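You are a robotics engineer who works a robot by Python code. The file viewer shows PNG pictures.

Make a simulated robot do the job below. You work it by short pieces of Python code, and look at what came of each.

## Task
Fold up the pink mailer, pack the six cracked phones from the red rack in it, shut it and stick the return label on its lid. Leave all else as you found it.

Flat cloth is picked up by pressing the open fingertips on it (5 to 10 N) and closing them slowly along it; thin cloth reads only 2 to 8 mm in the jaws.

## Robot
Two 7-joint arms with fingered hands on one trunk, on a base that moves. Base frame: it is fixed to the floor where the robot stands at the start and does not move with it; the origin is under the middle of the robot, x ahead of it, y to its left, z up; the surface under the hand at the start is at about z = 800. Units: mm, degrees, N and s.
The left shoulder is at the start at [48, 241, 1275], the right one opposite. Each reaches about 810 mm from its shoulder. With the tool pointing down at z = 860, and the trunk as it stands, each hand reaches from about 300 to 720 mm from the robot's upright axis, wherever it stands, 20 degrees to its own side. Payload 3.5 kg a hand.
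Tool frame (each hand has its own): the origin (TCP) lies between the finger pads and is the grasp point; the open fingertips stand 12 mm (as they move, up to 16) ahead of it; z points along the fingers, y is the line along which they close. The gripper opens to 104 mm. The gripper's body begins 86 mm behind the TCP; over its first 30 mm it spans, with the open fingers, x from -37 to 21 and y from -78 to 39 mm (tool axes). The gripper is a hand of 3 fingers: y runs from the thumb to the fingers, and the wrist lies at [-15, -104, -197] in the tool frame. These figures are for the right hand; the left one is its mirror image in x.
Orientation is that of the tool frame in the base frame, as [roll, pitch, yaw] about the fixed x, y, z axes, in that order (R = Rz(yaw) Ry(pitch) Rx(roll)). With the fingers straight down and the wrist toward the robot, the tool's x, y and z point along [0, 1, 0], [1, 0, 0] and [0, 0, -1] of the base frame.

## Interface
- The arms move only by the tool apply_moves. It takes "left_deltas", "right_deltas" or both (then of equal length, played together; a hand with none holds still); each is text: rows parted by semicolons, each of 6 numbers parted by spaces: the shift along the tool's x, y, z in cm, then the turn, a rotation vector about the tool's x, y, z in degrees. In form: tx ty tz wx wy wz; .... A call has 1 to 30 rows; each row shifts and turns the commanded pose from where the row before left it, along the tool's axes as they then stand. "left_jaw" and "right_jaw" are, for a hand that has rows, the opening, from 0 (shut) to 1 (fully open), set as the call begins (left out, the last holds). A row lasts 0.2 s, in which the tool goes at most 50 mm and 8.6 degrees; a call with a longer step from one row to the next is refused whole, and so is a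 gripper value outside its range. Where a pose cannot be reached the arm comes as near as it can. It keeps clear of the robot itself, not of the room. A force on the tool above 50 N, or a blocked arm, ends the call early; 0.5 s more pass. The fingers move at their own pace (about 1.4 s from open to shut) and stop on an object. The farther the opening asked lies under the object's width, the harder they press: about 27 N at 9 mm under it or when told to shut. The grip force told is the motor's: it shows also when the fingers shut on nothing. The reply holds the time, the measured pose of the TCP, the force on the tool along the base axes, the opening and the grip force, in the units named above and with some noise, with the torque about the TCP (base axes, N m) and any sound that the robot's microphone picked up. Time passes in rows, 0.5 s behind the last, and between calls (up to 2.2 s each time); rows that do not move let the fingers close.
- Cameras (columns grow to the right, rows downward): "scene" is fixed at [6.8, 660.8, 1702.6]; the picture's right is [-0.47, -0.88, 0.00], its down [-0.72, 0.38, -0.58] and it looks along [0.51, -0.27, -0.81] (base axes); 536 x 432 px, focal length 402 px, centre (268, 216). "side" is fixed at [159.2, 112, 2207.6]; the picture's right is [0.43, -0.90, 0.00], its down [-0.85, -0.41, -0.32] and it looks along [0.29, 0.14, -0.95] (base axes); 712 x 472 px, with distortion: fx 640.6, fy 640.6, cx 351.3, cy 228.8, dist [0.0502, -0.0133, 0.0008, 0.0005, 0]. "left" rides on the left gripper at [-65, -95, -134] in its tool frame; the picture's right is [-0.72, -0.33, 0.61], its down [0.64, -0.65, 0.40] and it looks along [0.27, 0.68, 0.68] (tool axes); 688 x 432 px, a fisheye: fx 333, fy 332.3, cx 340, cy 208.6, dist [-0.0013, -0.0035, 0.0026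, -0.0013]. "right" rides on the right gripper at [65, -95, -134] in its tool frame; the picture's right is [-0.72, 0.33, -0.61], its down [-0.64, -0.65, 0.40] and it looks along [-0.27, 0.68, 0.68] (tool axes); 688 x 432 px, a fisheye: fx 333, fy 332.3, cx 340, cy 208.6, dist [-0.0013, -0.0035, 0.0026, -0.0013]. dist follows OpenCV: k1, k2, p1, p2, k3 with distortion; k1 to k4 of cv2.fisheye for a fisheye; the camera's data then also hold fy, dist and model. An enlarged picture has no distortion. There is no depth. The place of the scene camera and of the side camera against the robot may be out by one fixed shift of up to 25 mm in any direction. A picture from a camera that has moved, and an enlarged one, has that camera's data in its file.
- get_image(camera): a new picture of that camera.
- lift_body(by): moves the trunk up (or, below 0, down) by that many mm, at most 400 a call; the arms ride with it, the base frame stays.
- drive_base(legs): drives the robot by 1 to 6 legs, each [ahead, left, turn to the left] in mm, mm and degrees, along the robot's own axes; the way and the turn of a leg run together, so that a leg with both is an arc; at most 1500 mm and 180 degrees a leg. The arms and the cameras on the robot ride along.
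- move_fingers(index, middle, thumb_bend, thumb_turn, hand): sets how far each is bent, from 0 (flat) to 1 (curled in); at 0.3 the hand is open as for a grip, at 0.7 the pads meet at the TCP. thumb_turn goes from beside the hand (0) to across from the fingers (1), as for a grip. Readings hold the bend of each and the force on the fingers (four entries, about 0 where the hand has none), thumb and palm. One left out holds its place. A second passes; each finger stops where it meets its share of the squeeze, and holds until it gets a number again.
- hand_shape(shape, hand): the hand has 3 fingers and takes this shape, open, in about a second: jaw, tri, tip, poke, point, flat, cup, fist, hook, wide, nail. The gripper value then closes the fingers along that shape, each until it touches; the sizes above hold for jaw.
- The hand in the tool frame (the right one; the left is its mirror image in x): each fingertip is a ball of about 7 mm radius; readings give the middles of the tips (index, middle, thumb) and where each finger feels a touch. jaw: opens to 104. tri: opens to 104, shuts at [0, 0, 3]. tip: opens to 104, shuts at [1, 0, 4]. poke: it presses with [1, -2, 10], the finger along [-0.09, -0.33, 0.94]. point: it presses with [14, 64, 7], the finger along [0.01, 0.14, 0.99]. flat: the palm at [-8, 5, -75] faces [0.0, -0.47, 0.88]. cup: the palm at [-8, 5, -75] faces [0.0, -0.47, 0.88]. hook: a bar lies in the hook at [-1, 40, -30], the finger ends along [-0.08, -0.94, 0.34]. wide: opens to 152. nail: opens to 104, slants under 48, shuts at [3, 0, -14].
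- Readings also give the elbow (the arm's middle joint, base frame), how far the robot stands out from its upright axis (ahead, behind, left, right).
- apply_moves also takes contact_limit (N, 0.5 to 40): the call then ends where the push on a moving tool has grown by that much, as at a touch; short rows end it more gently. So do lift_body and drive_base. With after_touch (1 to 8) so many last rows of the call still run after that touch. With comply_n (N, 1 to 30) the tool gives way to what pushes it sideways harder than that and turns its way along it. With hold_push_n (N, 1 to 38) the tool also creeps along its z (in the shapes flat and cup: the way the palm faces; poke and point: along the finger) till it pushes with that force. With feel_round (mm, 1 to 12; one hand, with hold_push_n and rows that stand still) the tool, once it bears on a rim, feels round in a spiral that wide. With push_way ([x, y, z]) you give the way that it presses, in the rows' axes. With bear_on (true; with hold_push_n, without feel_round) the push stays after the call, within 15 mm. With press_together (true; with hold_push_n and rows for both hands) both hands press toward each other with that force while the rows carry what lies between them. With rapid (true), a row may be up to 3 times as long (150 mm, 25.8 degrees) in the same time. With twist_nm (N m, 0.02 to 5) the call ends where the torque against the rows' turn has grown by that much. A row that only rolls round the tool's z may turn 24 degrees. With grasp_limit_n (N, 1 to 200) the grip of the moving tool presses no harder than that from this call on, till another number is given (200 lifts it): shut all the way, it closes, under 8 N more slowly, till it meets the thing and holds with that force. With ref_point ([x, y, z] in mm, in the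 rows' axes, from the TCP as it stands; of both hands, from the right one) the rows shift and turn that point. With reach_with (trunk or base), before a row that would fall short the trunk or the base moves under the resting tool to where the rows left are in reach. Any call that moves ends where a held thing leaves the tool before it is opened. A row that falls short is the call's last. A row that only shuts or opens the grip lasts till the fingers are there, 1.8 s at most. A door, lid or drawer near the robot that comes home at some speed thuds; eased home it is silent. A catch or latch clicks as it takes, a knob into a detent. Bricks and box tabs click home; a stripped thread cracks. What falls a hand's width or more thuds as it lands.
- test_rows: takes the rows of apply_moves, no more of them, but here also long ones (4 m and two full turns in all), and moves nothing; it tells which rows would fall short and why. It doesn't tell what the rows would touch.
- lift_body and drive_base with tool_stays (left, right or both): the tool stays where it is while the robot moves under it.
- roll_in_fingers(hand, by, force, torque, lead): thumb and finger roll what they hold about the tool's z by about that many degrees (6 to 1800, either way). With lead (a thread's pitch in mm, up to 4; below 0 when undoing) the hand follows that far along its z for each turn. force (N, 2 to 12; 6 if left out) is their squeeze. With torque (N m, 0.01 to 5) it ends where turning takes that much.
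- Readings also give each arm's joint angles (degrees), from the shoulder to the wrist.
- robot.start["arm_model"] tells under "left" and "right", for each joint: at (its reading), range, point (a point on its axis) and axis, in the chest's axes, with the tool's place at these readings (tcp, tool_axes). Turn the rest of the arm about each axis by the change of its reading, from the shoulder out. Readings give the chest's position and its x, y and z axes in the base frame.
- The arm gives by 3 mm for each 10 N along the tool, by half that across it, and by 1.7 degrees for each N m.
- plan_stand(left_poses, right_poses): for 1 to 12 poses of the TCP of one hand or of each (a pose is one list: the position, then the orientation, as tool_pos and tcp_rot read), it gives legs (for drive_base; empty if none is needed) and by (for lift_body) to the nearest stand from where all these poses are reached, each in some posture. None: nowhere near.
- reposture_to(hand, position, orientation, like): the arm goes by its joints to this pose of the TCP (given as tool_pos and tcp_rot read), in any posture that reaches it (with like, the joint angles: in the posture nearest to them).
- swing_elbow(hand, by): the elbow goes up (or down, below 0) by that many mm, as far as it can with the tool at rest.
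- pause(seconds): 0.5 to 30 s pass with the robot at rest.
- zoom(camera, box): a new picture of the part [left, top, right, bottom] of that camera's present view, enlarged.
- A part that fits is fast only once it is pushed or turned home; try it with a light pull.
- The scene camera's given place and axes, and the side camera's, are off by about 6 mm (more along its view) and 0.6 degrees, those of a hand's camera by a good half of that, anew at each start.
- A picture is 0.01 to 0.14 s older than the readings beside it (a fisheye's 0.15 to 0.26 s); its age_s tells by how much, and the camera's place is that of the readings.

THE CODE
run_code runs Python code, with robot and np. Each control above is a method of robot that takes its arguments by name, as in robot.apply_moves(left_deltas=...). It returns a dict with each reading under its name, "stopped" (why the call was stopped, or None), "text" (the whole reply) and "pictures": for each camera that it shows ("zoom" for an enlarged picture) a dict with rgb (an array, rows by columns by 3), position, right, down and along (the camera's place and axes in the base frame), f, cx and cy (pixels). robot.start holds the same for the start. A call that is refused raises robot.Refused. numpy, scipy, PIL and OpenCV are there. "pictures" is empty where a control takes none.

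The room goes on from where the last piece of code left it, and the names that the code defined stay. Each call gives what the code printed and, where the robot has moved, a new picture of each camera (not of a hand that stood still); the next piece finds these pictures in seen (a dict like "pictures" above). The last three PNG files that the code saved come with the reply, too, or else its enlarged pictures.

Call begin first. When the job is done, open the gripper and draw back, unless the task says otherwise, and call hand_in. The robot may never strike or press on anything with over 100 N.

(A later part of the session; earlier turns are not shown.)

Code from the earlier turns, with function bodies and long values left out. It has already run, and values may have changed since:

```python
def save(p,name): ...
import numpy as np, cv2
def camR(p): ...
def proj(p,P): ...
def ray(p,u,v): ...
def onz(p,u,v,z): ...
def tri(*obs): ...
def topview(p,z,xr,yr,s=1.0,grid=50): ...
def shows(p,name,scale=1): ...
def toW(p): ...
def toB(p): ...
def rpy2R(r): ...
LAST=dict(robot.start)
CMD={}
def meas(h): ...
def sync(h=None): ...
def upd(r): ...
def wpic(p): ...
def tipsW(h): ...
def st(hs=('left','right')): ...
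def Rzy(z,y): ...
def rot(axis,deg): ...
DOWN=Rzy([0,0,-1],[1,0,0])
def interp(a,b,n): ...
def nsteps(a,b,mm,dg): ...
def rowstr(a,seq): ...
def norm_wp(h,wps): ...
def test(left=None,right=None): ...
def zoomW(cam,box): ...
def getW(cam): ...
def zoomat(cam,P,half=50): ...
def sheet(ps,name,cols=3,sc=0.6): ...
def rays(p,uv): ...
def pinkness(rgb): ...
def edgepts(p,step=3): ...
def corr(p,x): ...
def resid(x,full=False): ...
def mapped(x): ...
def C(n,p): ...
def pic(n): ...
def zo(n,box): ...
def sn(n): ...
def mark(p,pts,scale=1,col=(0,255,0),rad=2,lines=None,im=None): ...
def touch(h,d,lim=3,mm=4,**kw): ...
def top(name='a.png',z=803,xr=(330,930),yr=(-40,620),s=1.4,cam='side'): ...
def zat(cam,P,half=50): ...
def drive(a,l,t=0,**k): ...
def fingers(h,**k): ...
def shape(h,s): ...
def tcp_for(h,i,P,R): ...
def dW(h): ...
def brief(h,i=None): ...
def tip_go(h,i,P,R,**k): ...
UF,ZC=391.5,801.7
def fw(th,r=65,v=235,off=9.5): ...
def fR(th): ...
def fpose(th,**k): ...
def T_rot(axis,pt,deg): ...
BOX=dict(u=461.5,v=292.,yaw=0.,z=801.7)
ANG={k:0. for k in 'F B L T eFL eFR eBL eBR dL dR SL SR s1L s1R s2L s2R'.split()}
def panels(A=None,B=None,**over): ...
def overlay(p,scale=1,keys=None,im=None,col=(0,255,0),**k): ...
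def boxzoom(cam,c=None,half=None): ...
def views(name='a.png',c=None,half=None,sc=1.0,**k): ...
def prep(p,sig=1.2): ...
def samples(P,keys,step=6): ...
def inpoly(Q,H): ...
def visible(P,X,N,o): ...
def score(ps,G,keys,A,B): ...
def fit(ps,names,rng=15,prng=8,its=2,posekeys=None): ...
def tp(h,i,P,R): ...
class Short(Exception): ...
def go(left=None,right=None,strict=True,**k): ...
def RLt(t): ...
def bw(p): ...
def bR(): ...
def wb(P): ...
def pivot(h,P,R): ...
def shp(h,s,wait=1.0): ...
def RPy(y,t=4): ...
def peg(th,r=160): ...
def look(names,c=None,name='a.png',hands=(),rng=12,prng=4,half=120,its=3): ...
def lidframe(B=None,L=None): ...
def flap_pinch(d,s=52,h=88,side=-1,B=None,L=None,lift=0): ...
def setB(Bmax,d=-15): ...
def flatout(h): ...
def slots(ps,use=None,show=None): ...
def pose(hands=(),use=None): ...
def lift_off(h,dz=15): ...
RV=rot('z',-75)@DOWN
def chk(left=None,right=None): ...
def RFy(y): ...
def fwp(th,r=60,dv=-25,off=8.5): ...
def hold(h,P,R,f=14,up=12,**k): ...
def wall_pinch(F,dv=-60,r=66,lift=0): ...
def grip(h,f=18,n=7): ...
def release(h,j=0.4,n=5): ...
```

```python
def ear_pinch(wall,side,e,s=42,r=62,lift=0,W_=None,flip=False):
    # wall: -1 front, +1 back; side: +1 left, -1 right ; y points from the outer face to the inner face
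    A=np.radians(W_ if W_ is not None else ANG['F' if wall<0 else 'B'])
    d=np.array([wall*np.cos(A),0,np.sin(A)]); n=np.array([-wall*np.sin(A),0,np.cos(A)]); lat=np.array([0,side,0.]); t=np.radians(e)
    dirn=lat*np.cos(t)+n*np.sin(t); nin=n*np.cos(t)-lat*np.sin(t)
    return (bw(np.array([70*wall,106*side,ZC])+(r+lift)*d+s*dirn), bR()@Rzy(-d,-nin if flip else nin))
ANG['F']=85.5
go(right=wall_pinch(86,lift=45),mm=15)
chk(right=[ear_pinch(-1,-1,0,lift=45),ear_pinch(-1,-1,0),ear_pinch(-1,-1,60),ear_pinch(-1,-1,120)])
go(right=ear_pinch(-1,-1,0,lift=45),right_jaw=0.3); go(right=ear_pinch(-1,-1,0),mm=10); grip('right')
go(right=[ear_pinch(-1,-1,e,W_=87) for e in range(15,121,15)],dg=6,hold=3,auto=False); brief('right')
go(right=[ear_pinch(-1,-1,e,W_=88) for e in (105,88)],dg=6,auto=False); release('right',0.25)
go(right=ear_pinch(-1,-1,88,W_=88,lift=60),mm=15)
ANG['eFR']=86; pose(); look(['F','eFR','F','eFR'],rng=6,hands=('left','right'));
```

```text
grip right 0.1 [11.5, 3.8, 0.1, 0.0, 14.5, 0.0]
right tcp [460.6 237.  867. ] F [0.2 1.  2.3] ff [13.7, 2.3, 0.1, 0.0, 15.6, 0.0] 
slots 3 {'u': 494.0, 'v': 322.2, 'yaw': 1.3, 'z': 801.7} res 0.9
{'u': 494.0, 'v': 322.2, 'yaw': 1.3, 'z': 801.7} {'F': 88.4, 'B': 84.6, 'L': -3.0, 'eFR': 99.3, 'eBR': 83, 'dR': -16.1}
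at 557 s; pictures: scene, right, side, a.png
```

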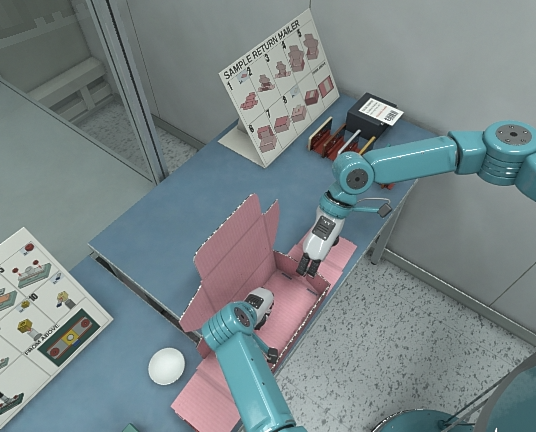

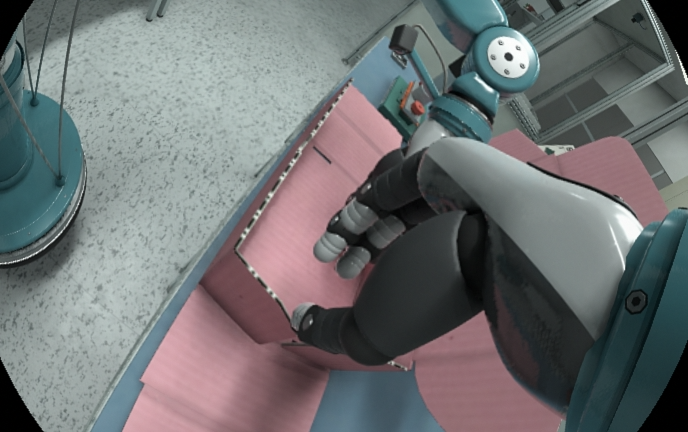

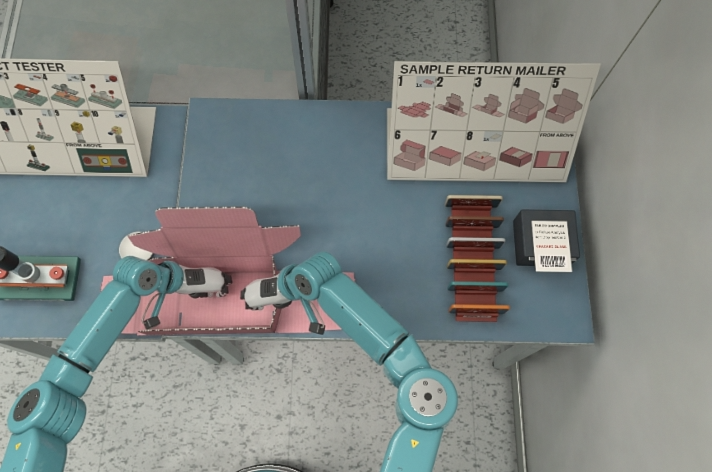

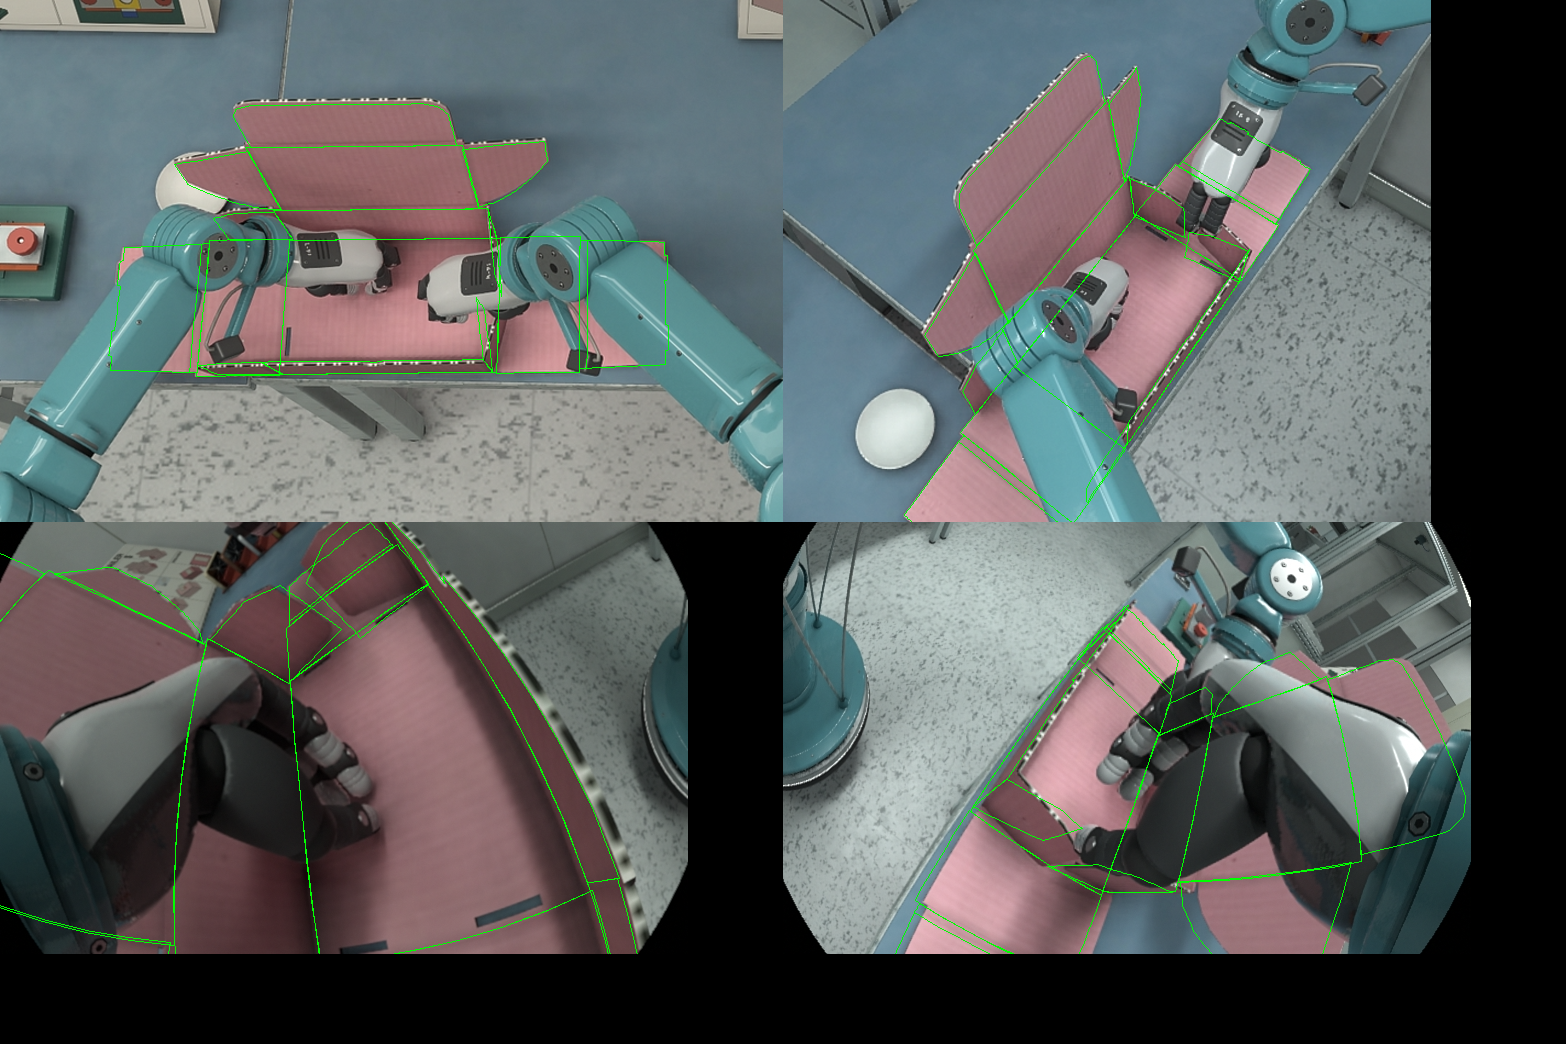

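```python
lift_off('left',25); go(left=(bw([-10,60,930]),RV)); go(left=(bw([-40,230,950]),rot('z',-30)@DOWN))
go(right=(bw([-30,-160,960]),rot('z',60)@DOWN),right_jaw=0.05,hold=2)
pose(); ANG['eFR']=84; look(['F','eFR','eBR','B','L','F','eFR'],rng=5,hands=('left',),half=85,c=bw([10,0,860]))
shp('left','jaw',0.8); shp('left','poke',1.0)
RVR=rot('z',75)@DOWN
go(right=(bw([5,-30,930]),RVR)); hold('right',bw([5,-30,815]),RVR,12); st()
```

```text
slots 6 {'u': 493.7, 'v': 322.9, 'yaw': 1.4, 'z': 801.7} res 0.8
{'u': 493.7, 'v': 322.9, 'yaw': 1.4, 'z': 801.7} {'F': 88.2, 'B': 83.0, 'L': -1.7, 'eFR': 75.8, 'eBR': 85.0, 'dR': -16.1}
left jaw [0.31, 0.3, 0.33, 0.97] [[-5.4, 56.3, 4.7], [10.8, 59.2, 4.3], [-0.2, -58.6, 1.8]]
left poke [0.72, 0.93, 1.0, 1.0] [[-3.5, -2.3, 2.7], [8.7, -4.1, -46.9], [-5.5, -2.9, -40.9]]
right tcp [499.7 294.  815.3] F [-2.  -2.2 12.9] ff [0.8, 0.1, 0.0, 0.0, 12.8, 0.0] 
left p [447.2 551.8 950.9] z [0.01, 0.0, -1.0] y [0.87, -0.5, 0.0] F [-0.4 -0.1 -0.4] w 0.0 gf 0.1 ff [0.1, 0.0, 0.1, 0.0, 0.1, 0.0] poke
   tips [[446.5, 548.1, 948.1], [447.7, 561.2, 997.8], [441.7, 548.3, 991.8]] q [59.3, 57.3, -48.9, 105.2, 66.5, -65.2, 9.5] elb [ 134.9  766.9 1097.2]
right p [499.7 294.  815.3] z [0.01, -0.0, -1.0] y [0.26, 0.97, 0.0] F [-2.  -2.2 12.9] w 5.4 gf 0.0 ff [0.8, 0.1, 0.0, 0.0, 12.8, 0.0] jaw
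   tips [[496.2, 305.3, 811.9], [513.0, 300.7, 811.7], [496.7, 283.4, 812.7]] q [78.2, 6.4, -91.4, 44.9, 106.8, -45.6, -49.7] elb [ 265.9   39.1 1094.8]
t 576.5 stopped None
at 577 s; pictures: scene, right, left, side, a.png
```

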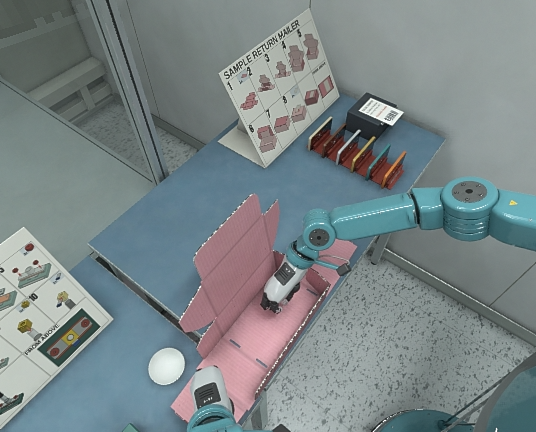

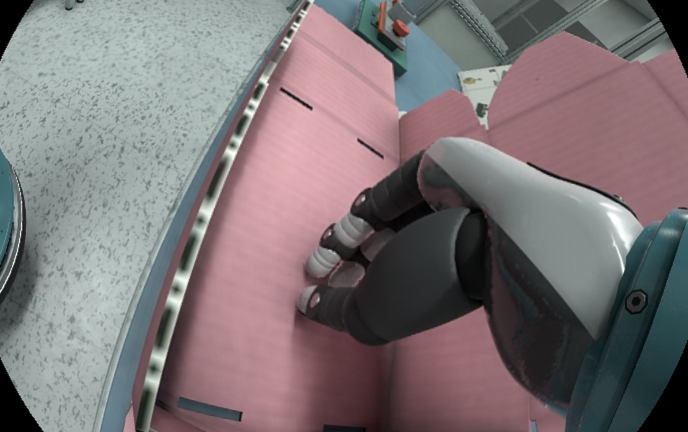

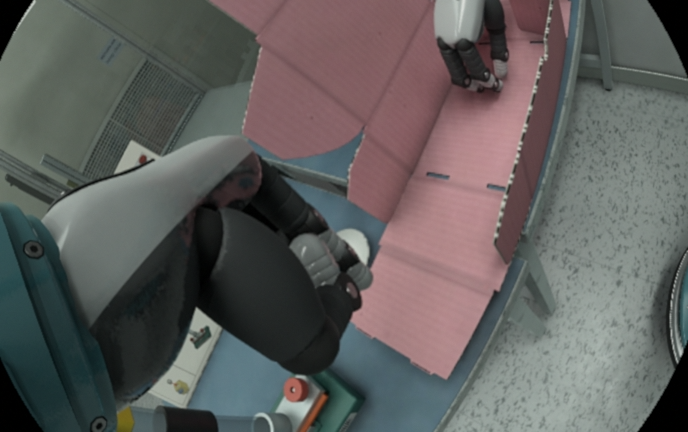

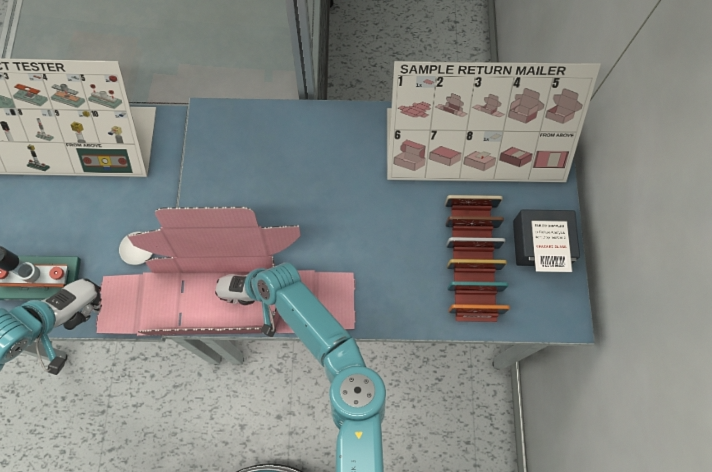

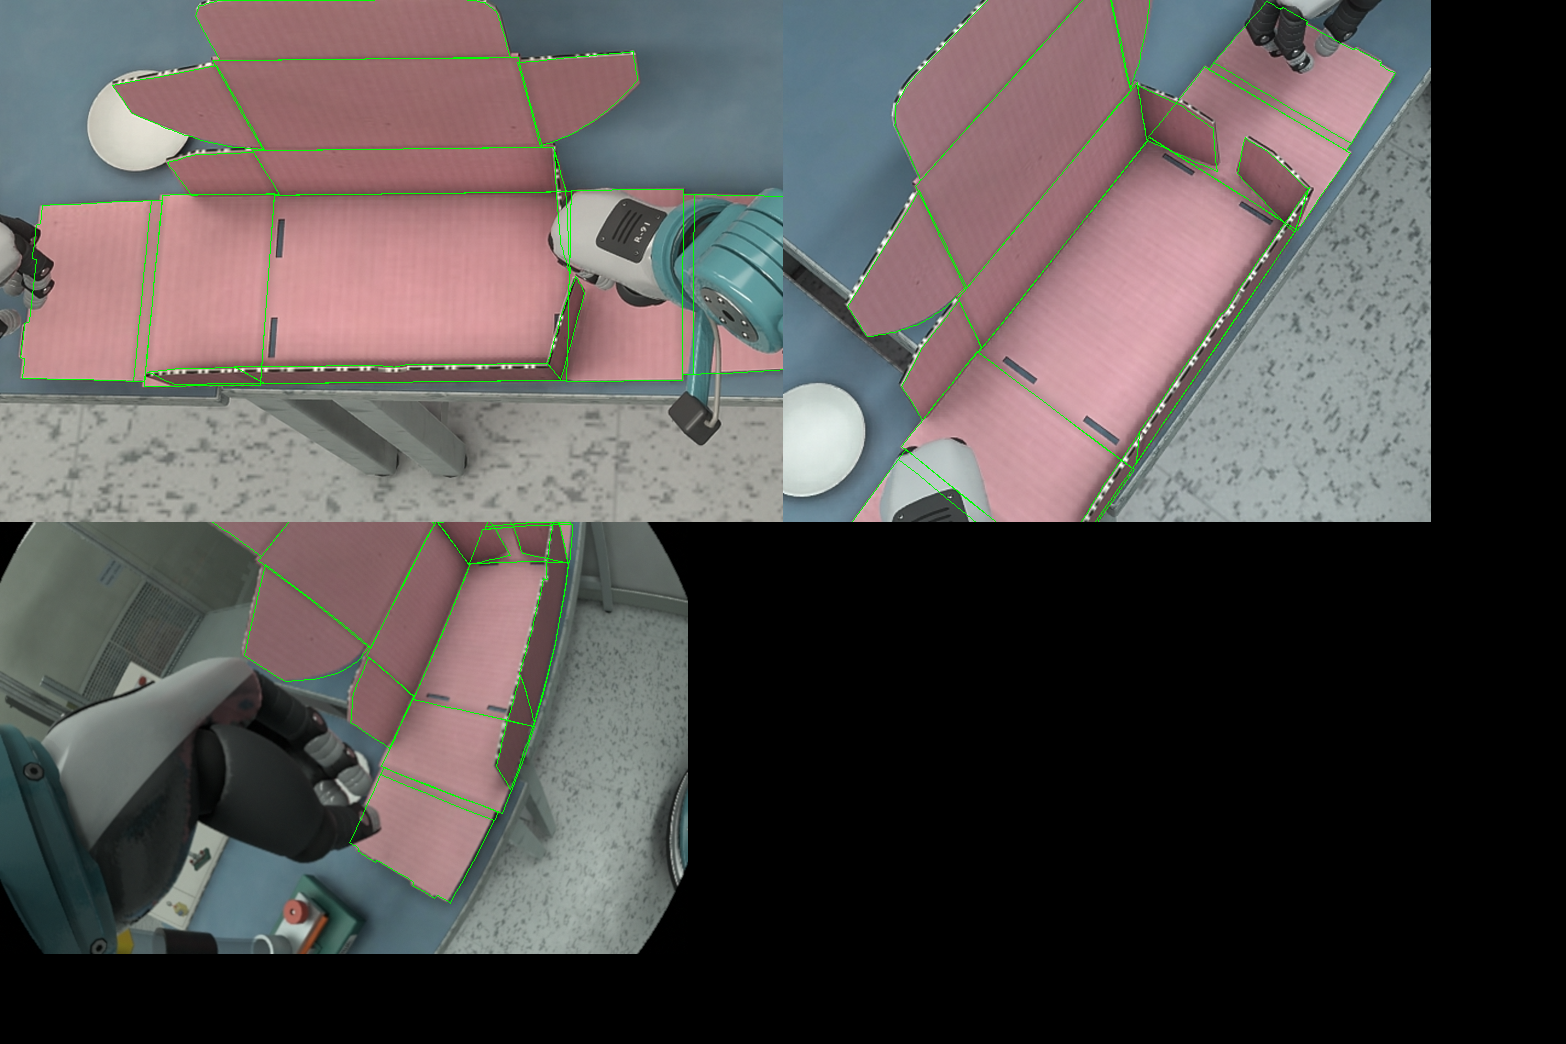

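```python
pose()
RK=bR()@rot('u',-35)@DOWN
def earpt(e,r=48,off=8.5,z=843,wall=1,side=1,du0=0):
    t=np.radians(e); d=np.array([-wall*np.sin(t),side*np.cos(t)]); n=np.array([wall*np.cos(t),side*np.sin(t)])
    q=np.array([70*wall+du0,106*side])+r*d+off*n; return bw([q[0],q[1],z])
w=[tp('left',0,bw([20,205,900]),RK),tp('left',0,bw([95,200,850]),RK),tp('left',0,bw([95,156,843]),RK)]
chk(left=w+[tp('left',0,earpt(e),RK) for e in (0,45,90,122)])
go(left=w[:2]); go(left=w[2],mm=8); st('left')
for e in (20,50,80,105,121):
    tip_go('left',0,earpt(e,du0=2),RK,mm=5,hold=1); print(wb(tipsW('left')[0]),LAST['left_finger forces'])
upd(robot.pause(seconds=0.7))
go(left=[tp('left',0,earpt(100),RK),tp('left',0,earpt(70),RK),tp('left',0,bw([10,190,920]),RK)],mm=8,hold=2)
ANG['eBL']=84; pose(); look(['B','L','eBL','eBL'],rng=10,hands=('left','right'),half=85,c=bw([10,0,860]));
```

```text
slots 4 {'u': 493.8, 'v': 323.2, 'yaw': 1.5, 'z': 801.7} res 0.6
left p [584.4 486.8 841.4] z [0.02, -0.57, -0.82] y [1.0, 0.03, 0.0] F [ 0.   0.8 -0.2] w 0.0 gf 0.0 ff [0.1, 0.1, 0.0, 0.0, 0.4, 0.0] poke
   tips [[584.8, 483.0, 839.9], [579.2, 520.7, 874.8], [580.8, 505.7, 878.0]] q [56.9, 27.9, -43.6, 53.9, 74.5, -42.3, 13.7] elb [ 204.5  646.6 1032.1]
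t 581.7 stopped None
[ 64.5 153.3 843. ] [1.1, 0.0, 0.0, 0.0, 0.0, 0.0]
[ 32.8 143.8 845.7] [1.3, 0.1, 0.1, 0.0, 0.1, 0.1]
[ 25.1 124.6 845.7] [1.0, 0.0, 0.0, 0.0, 0.1, 0.1]
[ 23.2 100.7 842.5] [0.7, 0.1, 0.0, 0.0, 0.1, 0.0]
[ 26.7  87.9 843. ] [1.2, 0.1, 0.1, 0.0, 0.0, 0.0]
slots 3 {'u': 494.4, 'v': 323.4, 'yaw': 1.8, 'z': 801.7} res 0.5
{'u': 494.4, 'v': 323.4, 'yaw': 1.8, 'z': 801.7} {'F': 88.2, 'B': 86.0, 'L': -2.0, 'eFR': 75.8, 'eBL': 83.6, 'eBR': 85.0, 'dR': -16.1}
at 596 s; pictures: scene, left, side, a.png
```

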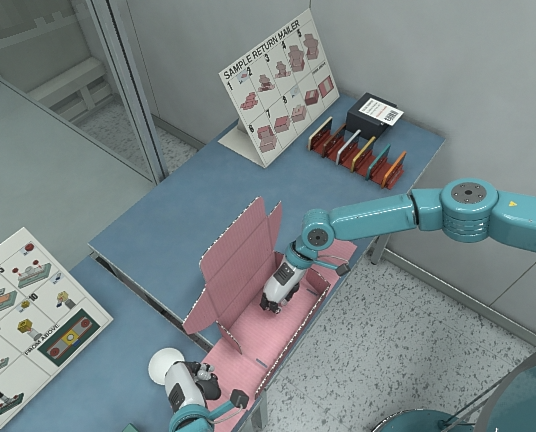

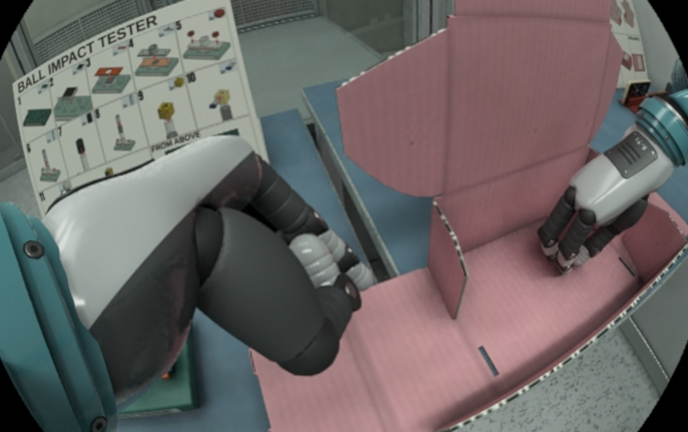

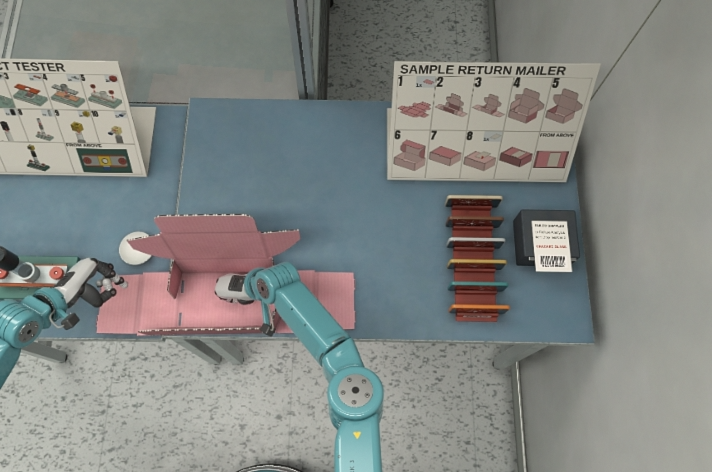

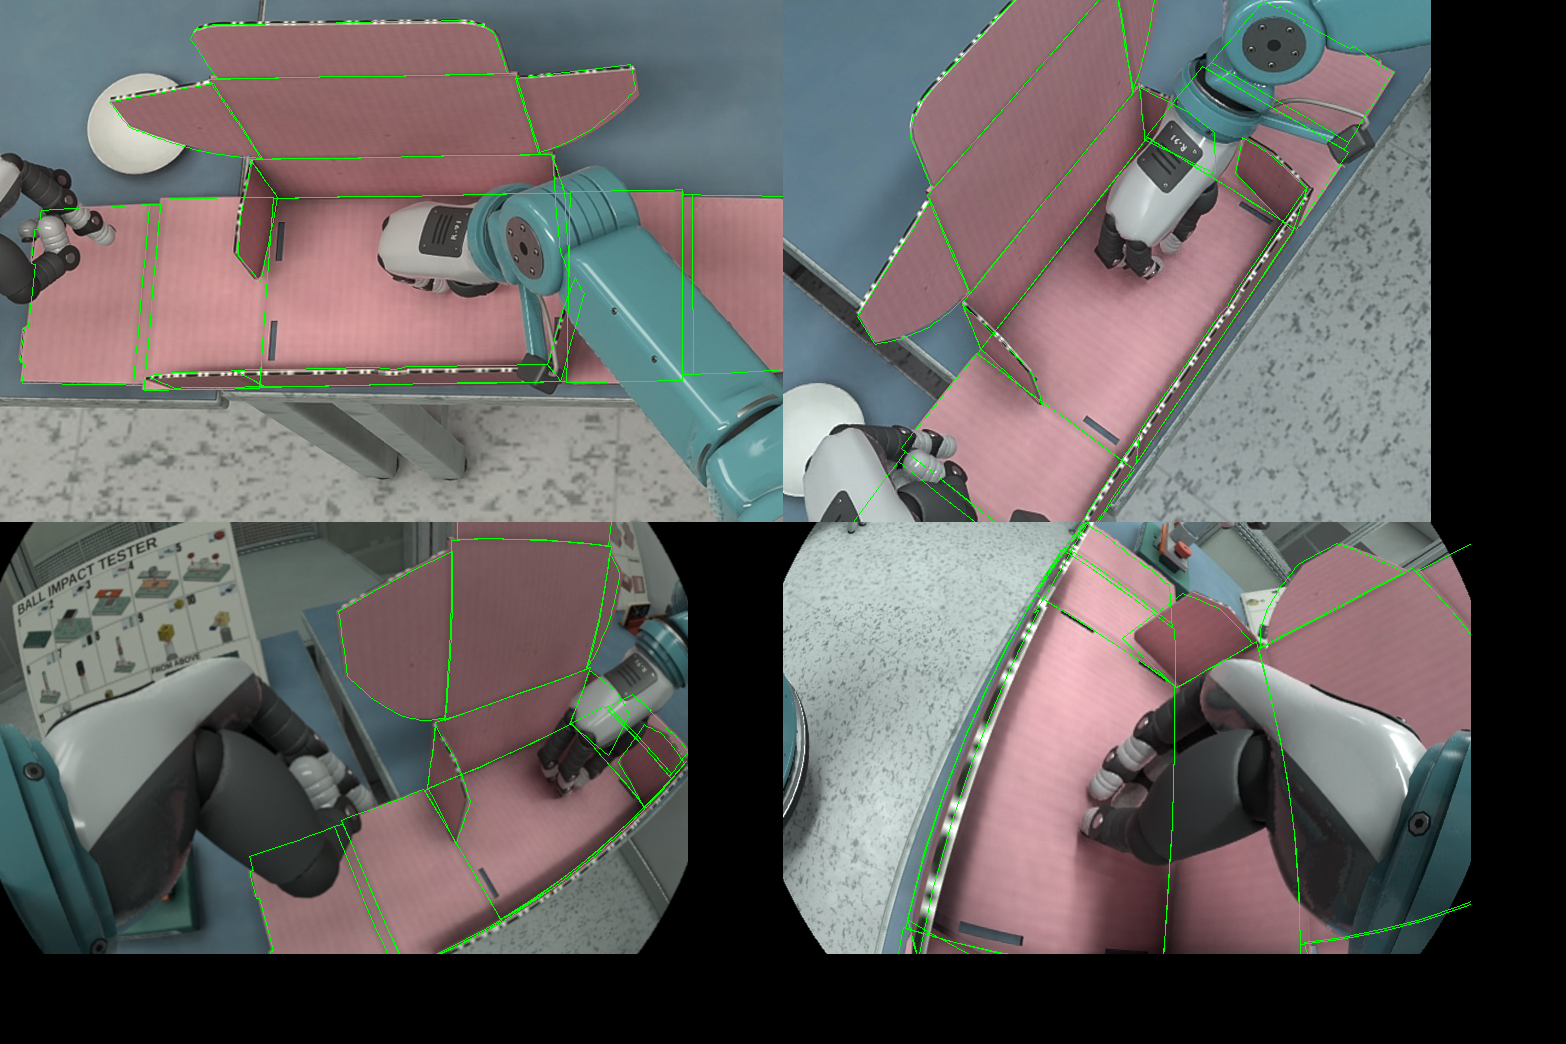

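```python
go(left=(bw([-60,170,935]),DOWN)); shp('left','jaw',1.0)
chk(left=[ear_pinch(-1,1,0,lift=45),ear_pinch(-1,1,0),ear_pinch(-1,1,60),ear_pinch(-1,1,126)])
go(left=ear_pinch(-1,1,0,lift=45),left_jaw=0.3); go(left=ear_pinch(-1,1,0),mm=10); grip('left')
go(left=[ear_pinch(-1,1,e,W_=88) for e in list(range(15,121,15))+[126]],dg=6,hold=3,auto=False); brief('left')
go(left=[ear_pinch(-1,1,e,W_=88) for e in (105,88)],dg=6,auto=False); release('left',0.25)
go(left=ear_pinch(-1,1,88,W_=88,lift=60),mm=15); go(left=(bw([-80,200,940]),rot('z',-50)@DOWN),hold=2)
ANG['eFL']=84; pose(); look(['F','eFL','F','eFL','eBL','B','L'],rng=7,hands=('left','right'),half=85,c=bw([10,0,860]));
```

```text
left jaw [0.3, 0.3, 0.33, 0.97] [[-5.4, 58.6, 2.8], [11.1, 58.9, 4.5], [0.3, -58.8, 2.3]]
grip left 0.0 [9.9, 5.5, 0.1, 0.1, 15.5, 0.0]
left tcp [454.6 403.5 865. ] F [0.3 1.8 1.7] ff [10.1, 6.7, 0.1, 0.0, 18.3, 0.0] 
slots: too few 1
{'u': 494.4, 'v': 323.4, 'yaw': 1.8, 'z': 801.7} {'F': 88.7, 'B': 85.7, 'L': -1.6, 'eFL': 84.6, 'eFR': 75.8, 'eBL': 80.5, 'eBR': 85.0, 'dR': -16.1}
at 620 s; pictures: scene, left, side, a.png
```

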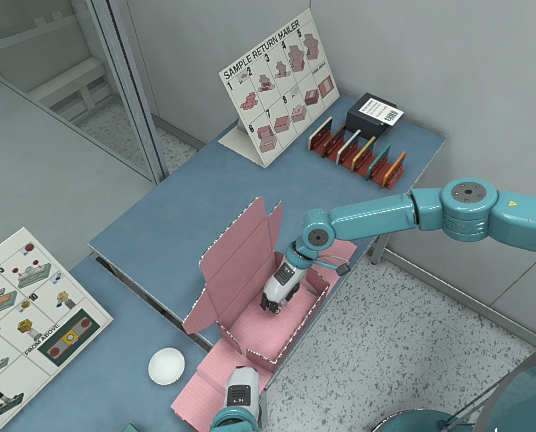

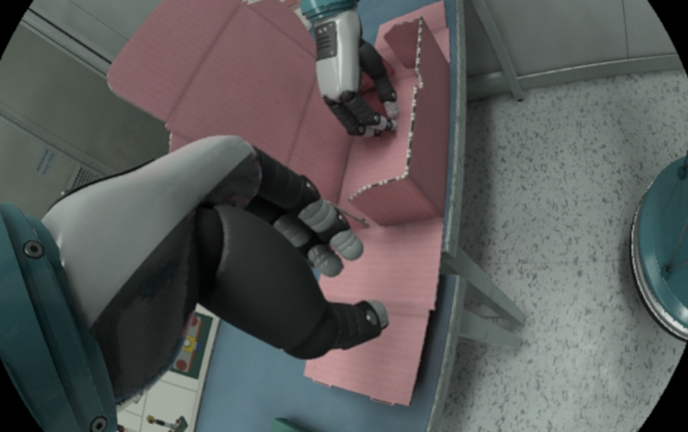

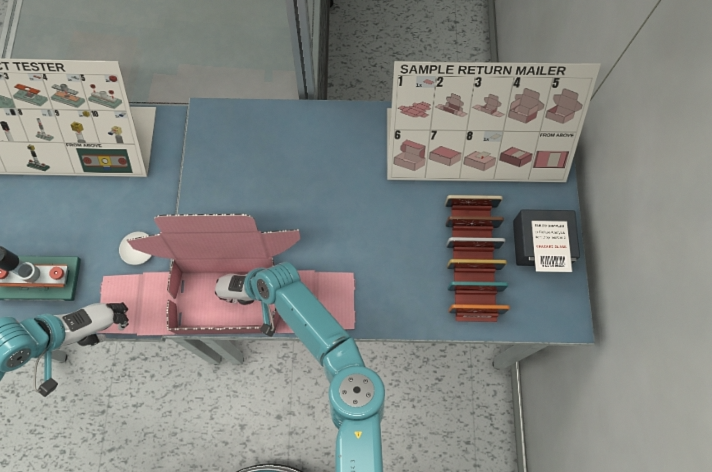

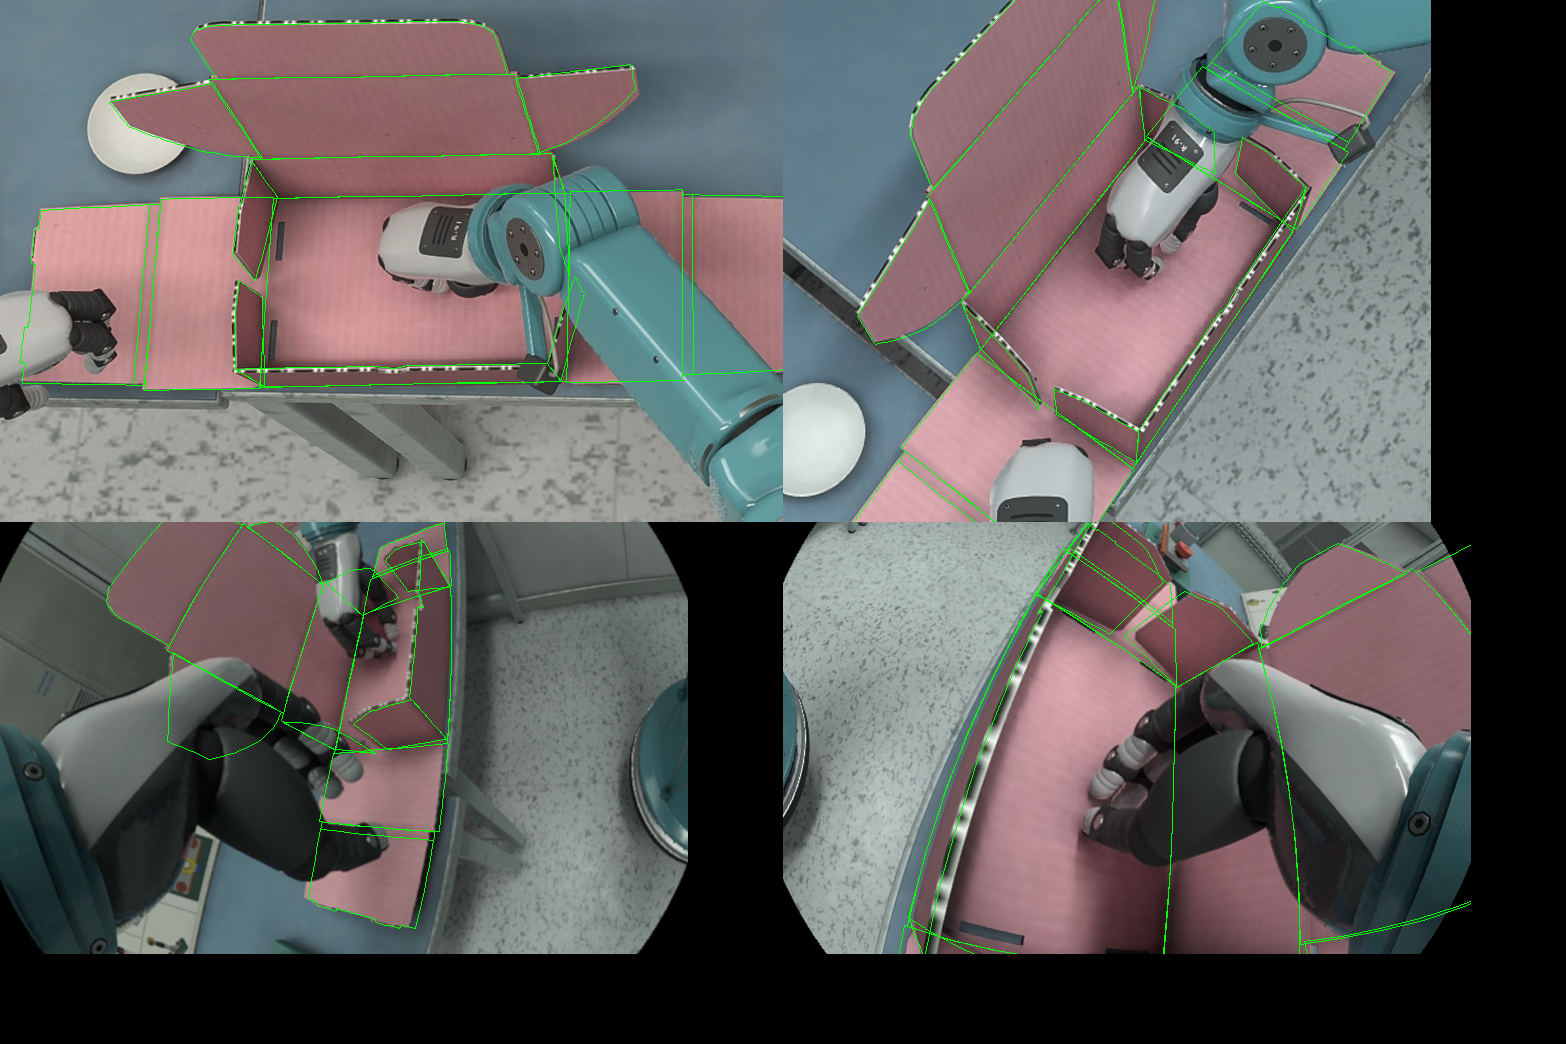

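```python
ANG['F']=89.3
lift_off('right',25); go(right=(bw([-10,-50,935]),RVR)); go(right=(bw([-40,-220,950]),rot('z',40)@DOWN))
drive(-50,0); pose()
def drag(h,dv,u,v,yaw,F=None):
    F=ANG['F'] if F is None else F
    go(**{h:wall_pinch(F,dv=dv,lift=45),h+'_jaw':0.3}); go(**{h:wall_pinch(F,dv=dv)},mm=10); grip(h,14)
    B0=dict(BOX); BOX.update(u=u,v=v,yaw=yaw)
    go(**{h:wall_pinch(F,dv=dv)},mm=7,dg=2,hold=1,auto=False); brief(h); release(h,0.3)
    go(**{h:wall_pinch(F,dv=dv,lift=50)},mm=15,hold=2)
drag('left',40,447,285,0)
go(left=(bw([-120,220,930]),DOWN),hold=2)
pose(); look(['F','B','L'],rng=4,hands=('left',),half=100,c=bw([10,0,860]));
```

```text
base [-137.5  286.7] -0.1 None
slots 3 {'u': 494.0, 'v': 322.7, 'yaw': 1.3, 'z': 801.7} res 1.0
grip left 1.7 [5.5, 6.2, 0.0, 0.1, 11.7, 0.0]
left tcp [376.  326.2 867.1] F [ 1.3 -0.6 -0.5] ff [7.7, 4.4, 0.0, 0.0, 11.7, 0.0] 
slots: too few 1
{'u': 447, 'v': 285, 'yaw': 0, 'z': 801.7} {'F': 85.9, 'B': 85.7, 'L': -1.7, 'eFL': 84.6, 'eFR': 75.8, 'eBL': 80.5, 'eBR': 85.0, 'dR': -16.1}
at 641 s; pictures: scene, right, left, side, a.png
```

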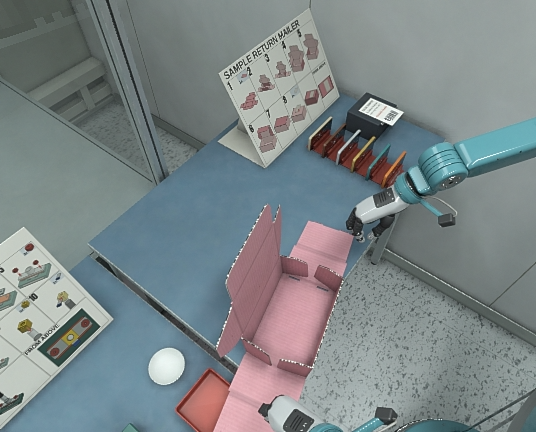

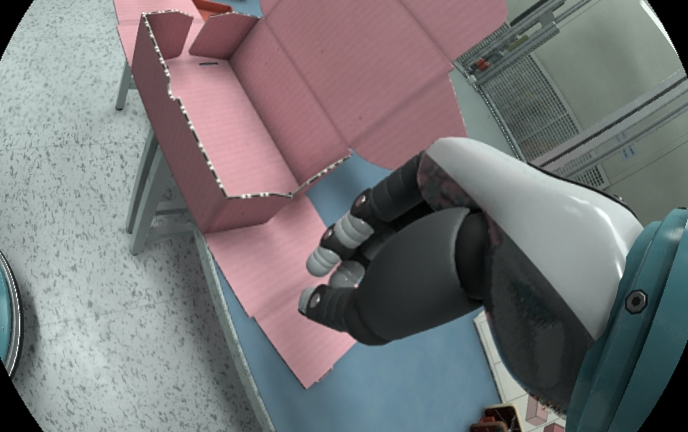

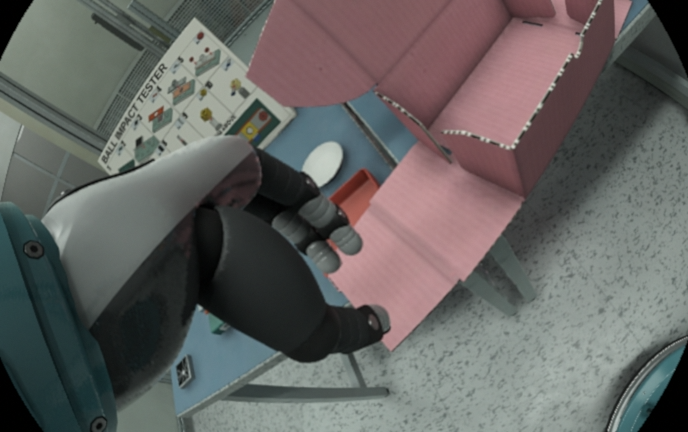

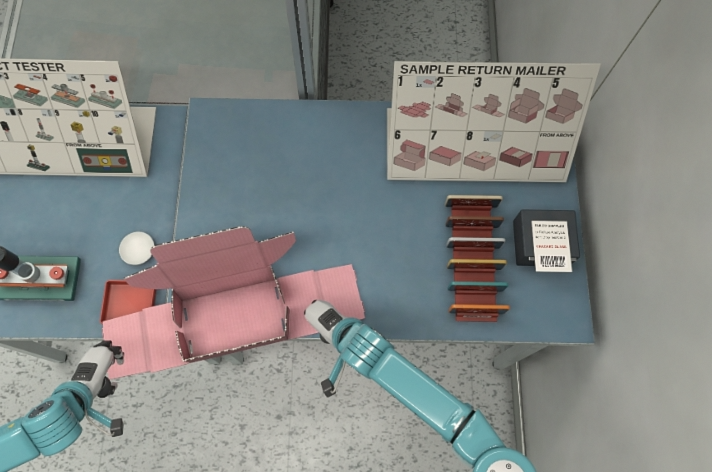

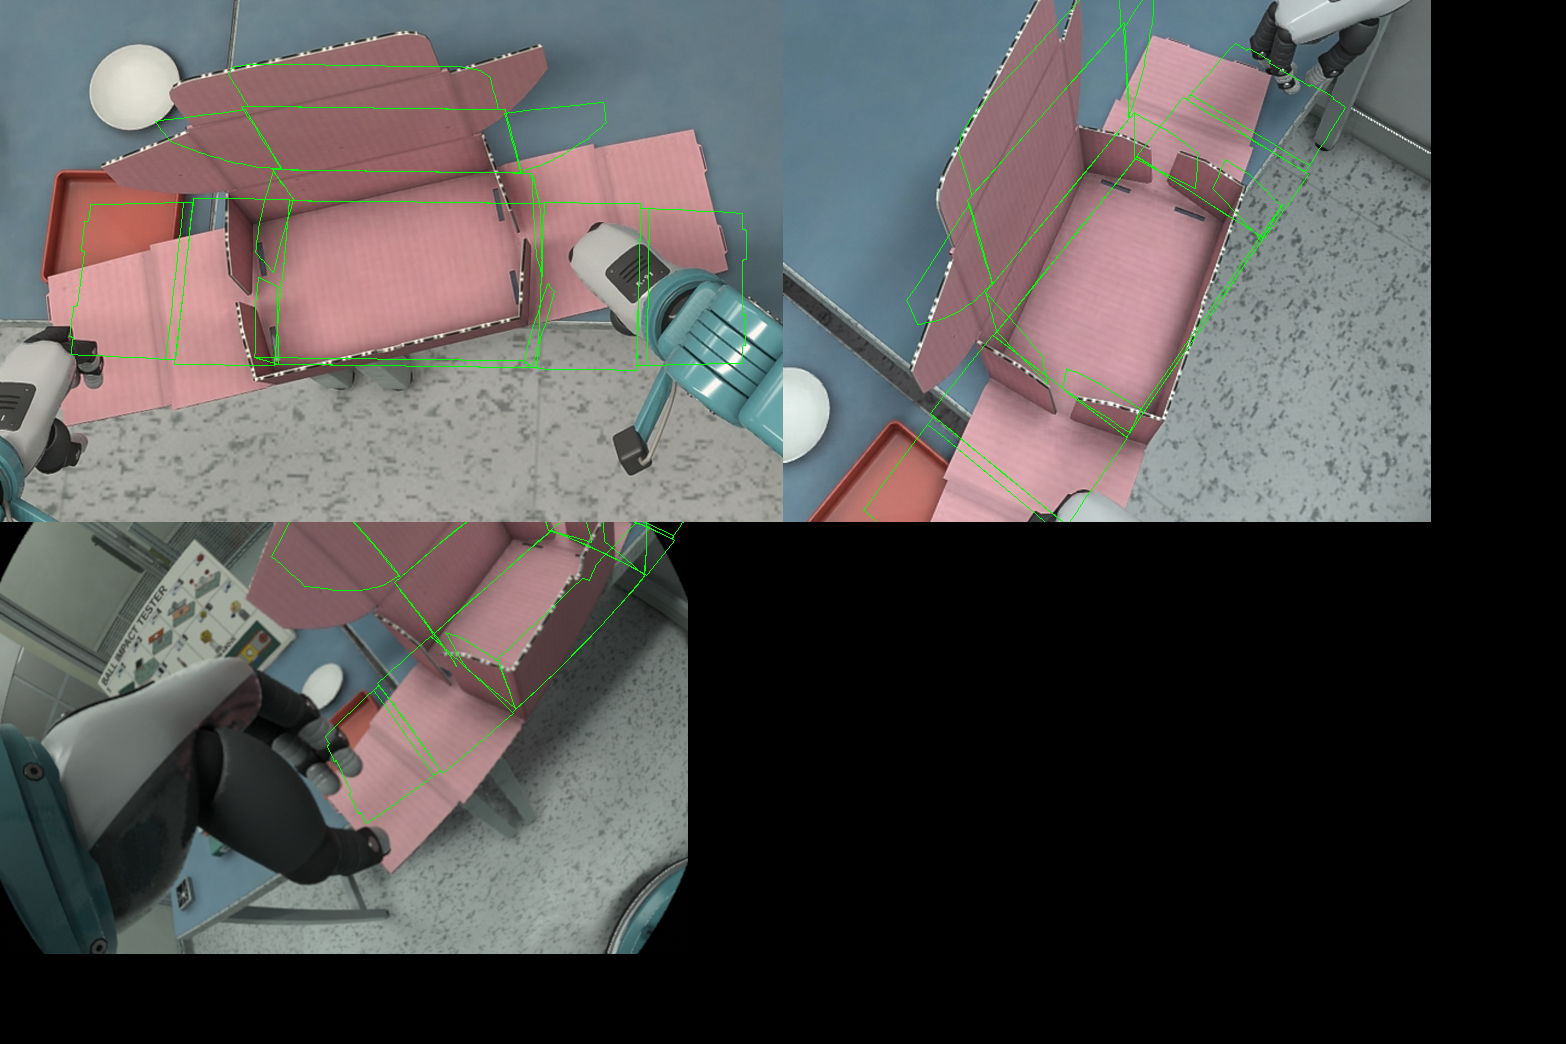

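```python
BOX.update(u=458,v=311,yaw=13); ANG['F']=89
look(['u','v','yaw','u','v','yaw'],prng=12,name=None,half=100,c=bw([10,0,860])); pose(); pose()
look(['F','B','L','eFR','eBR'],rng=3,hands=('left','right'),half=100,c=bw([10,0,860]));
```

```text
{'u': 453.9, 'v': 306.4, 'yaw': 14.0, 'z': 801.7} {'F': 89, 'B': 85.7, 'L': -1.7, 'eFL': 84.6, 'eFR': 75.8, 'eBL': 80.5, 'eBR': 85.0, 'dR': -16.1}
slots 5 {'u': 454.6, 'v': 304.9, 'yaw': 14.0, 'z': 801.7} res 1.0
slots 5 {'u': 454.7, 'v': 304.9, 'yaw': 14.0, 'z': 801.7} res 1.0
{'u': 454.7, 'v': 304.9, 'yaw': 14.0, 'z': 801.7} {'F': 86.2, 'B': 85.7, 'L': -1.7, 'eFL': 84.6, 'eFR': 76.2, 'eBL': 80.5, 'eBR': 83.3, 'dR': -16.1}
at 641 s; pictures: a.png
```

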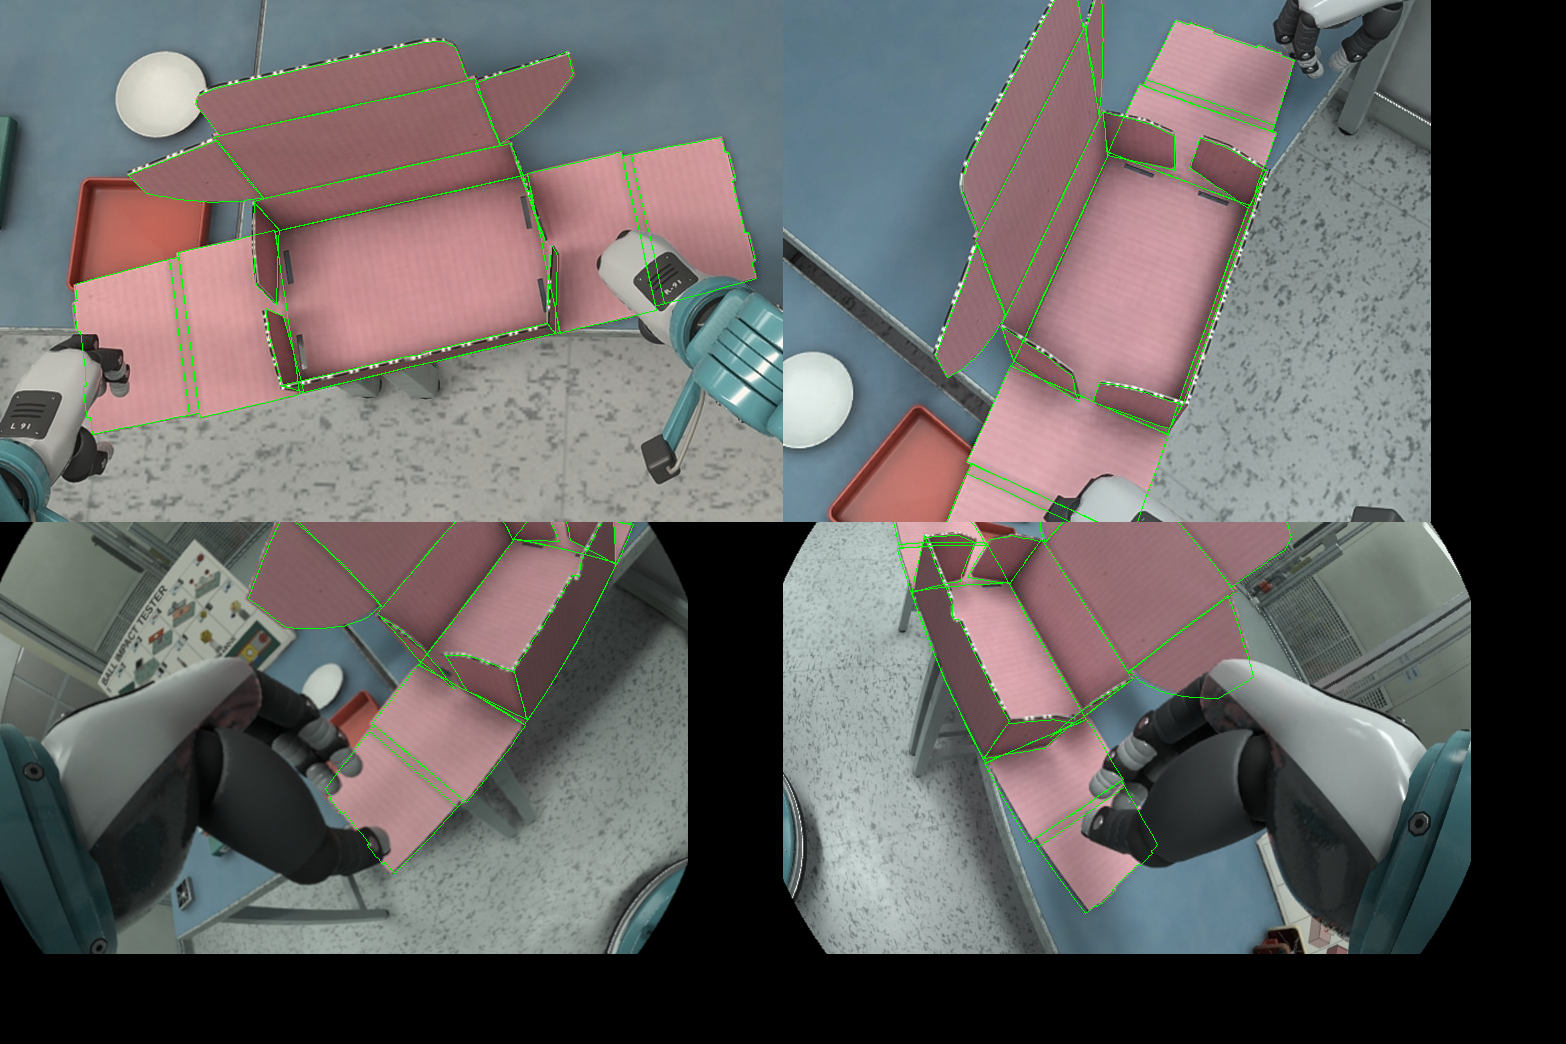

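```python
import inspect
print(BOX,ANG)
st()
```

```text
{'u': 454.7168740965049, 'v': 304.91383000698056, 'yaw': 14.020414708394366, 'z': 801.7} {'F': 86.18, 'B': 85.71999999999998, 'L': -1.6899999999999993, 'T': 0.0, 'eFL': 84.63, 'eFR': 76.16999999999999, 'eBL': 80.52000000000001, 'eBR': 83.28999999999999, 'dL': 0.0, 'dR': -16.079999999999995, 'SL': 0.0, 'SR': 0.0, 's1L': 0.0, 's1R': 0.0, 's2L': 0.0, 's2R': 0.0}
left p [327.5 505.7 931.2] z [-0.01, -0.0, -1.0] y [1.0, -0.0, -0.01] F [ 0.4 -0.4 -0.3] w 33.0 gf 0.1 ff [0.1, 0.1, 0.1, 0.0, 0.1, 0.0] jaw
   tips [[351.3, 499.5, 928.4], [350.6, 516.5, 926.6], [303.4, 505.8, 928.3]] q [61.5, 56.8, -63.2, 129.0, 39.0, -82.8, 65.8] elb [  88.4  761.6 1097.5]
right p [410.5 103.  951.2] z [0.0, 0.01, -1.0] y [0.77, 0.64, 0.01] F [ 0.9 -0.5 -1. ] w 5.3 gf 0.1 ff [0.1, 0.0, 0.0, 0.1, 0.1, 0.0] jaw
   tips [[414.2, 114.3, 947.7], [424.2, 100.1, 947.3], [401.2, 96.3, 948.4]] q [99.5, 50.4, -101.9, 101.3, 79.5, -43.1, 16.4] elb [ 145.7 -171.4 1199.4]
t 641.0 stopped None
at 641 s; pictures: none, as the robot has not moved
```

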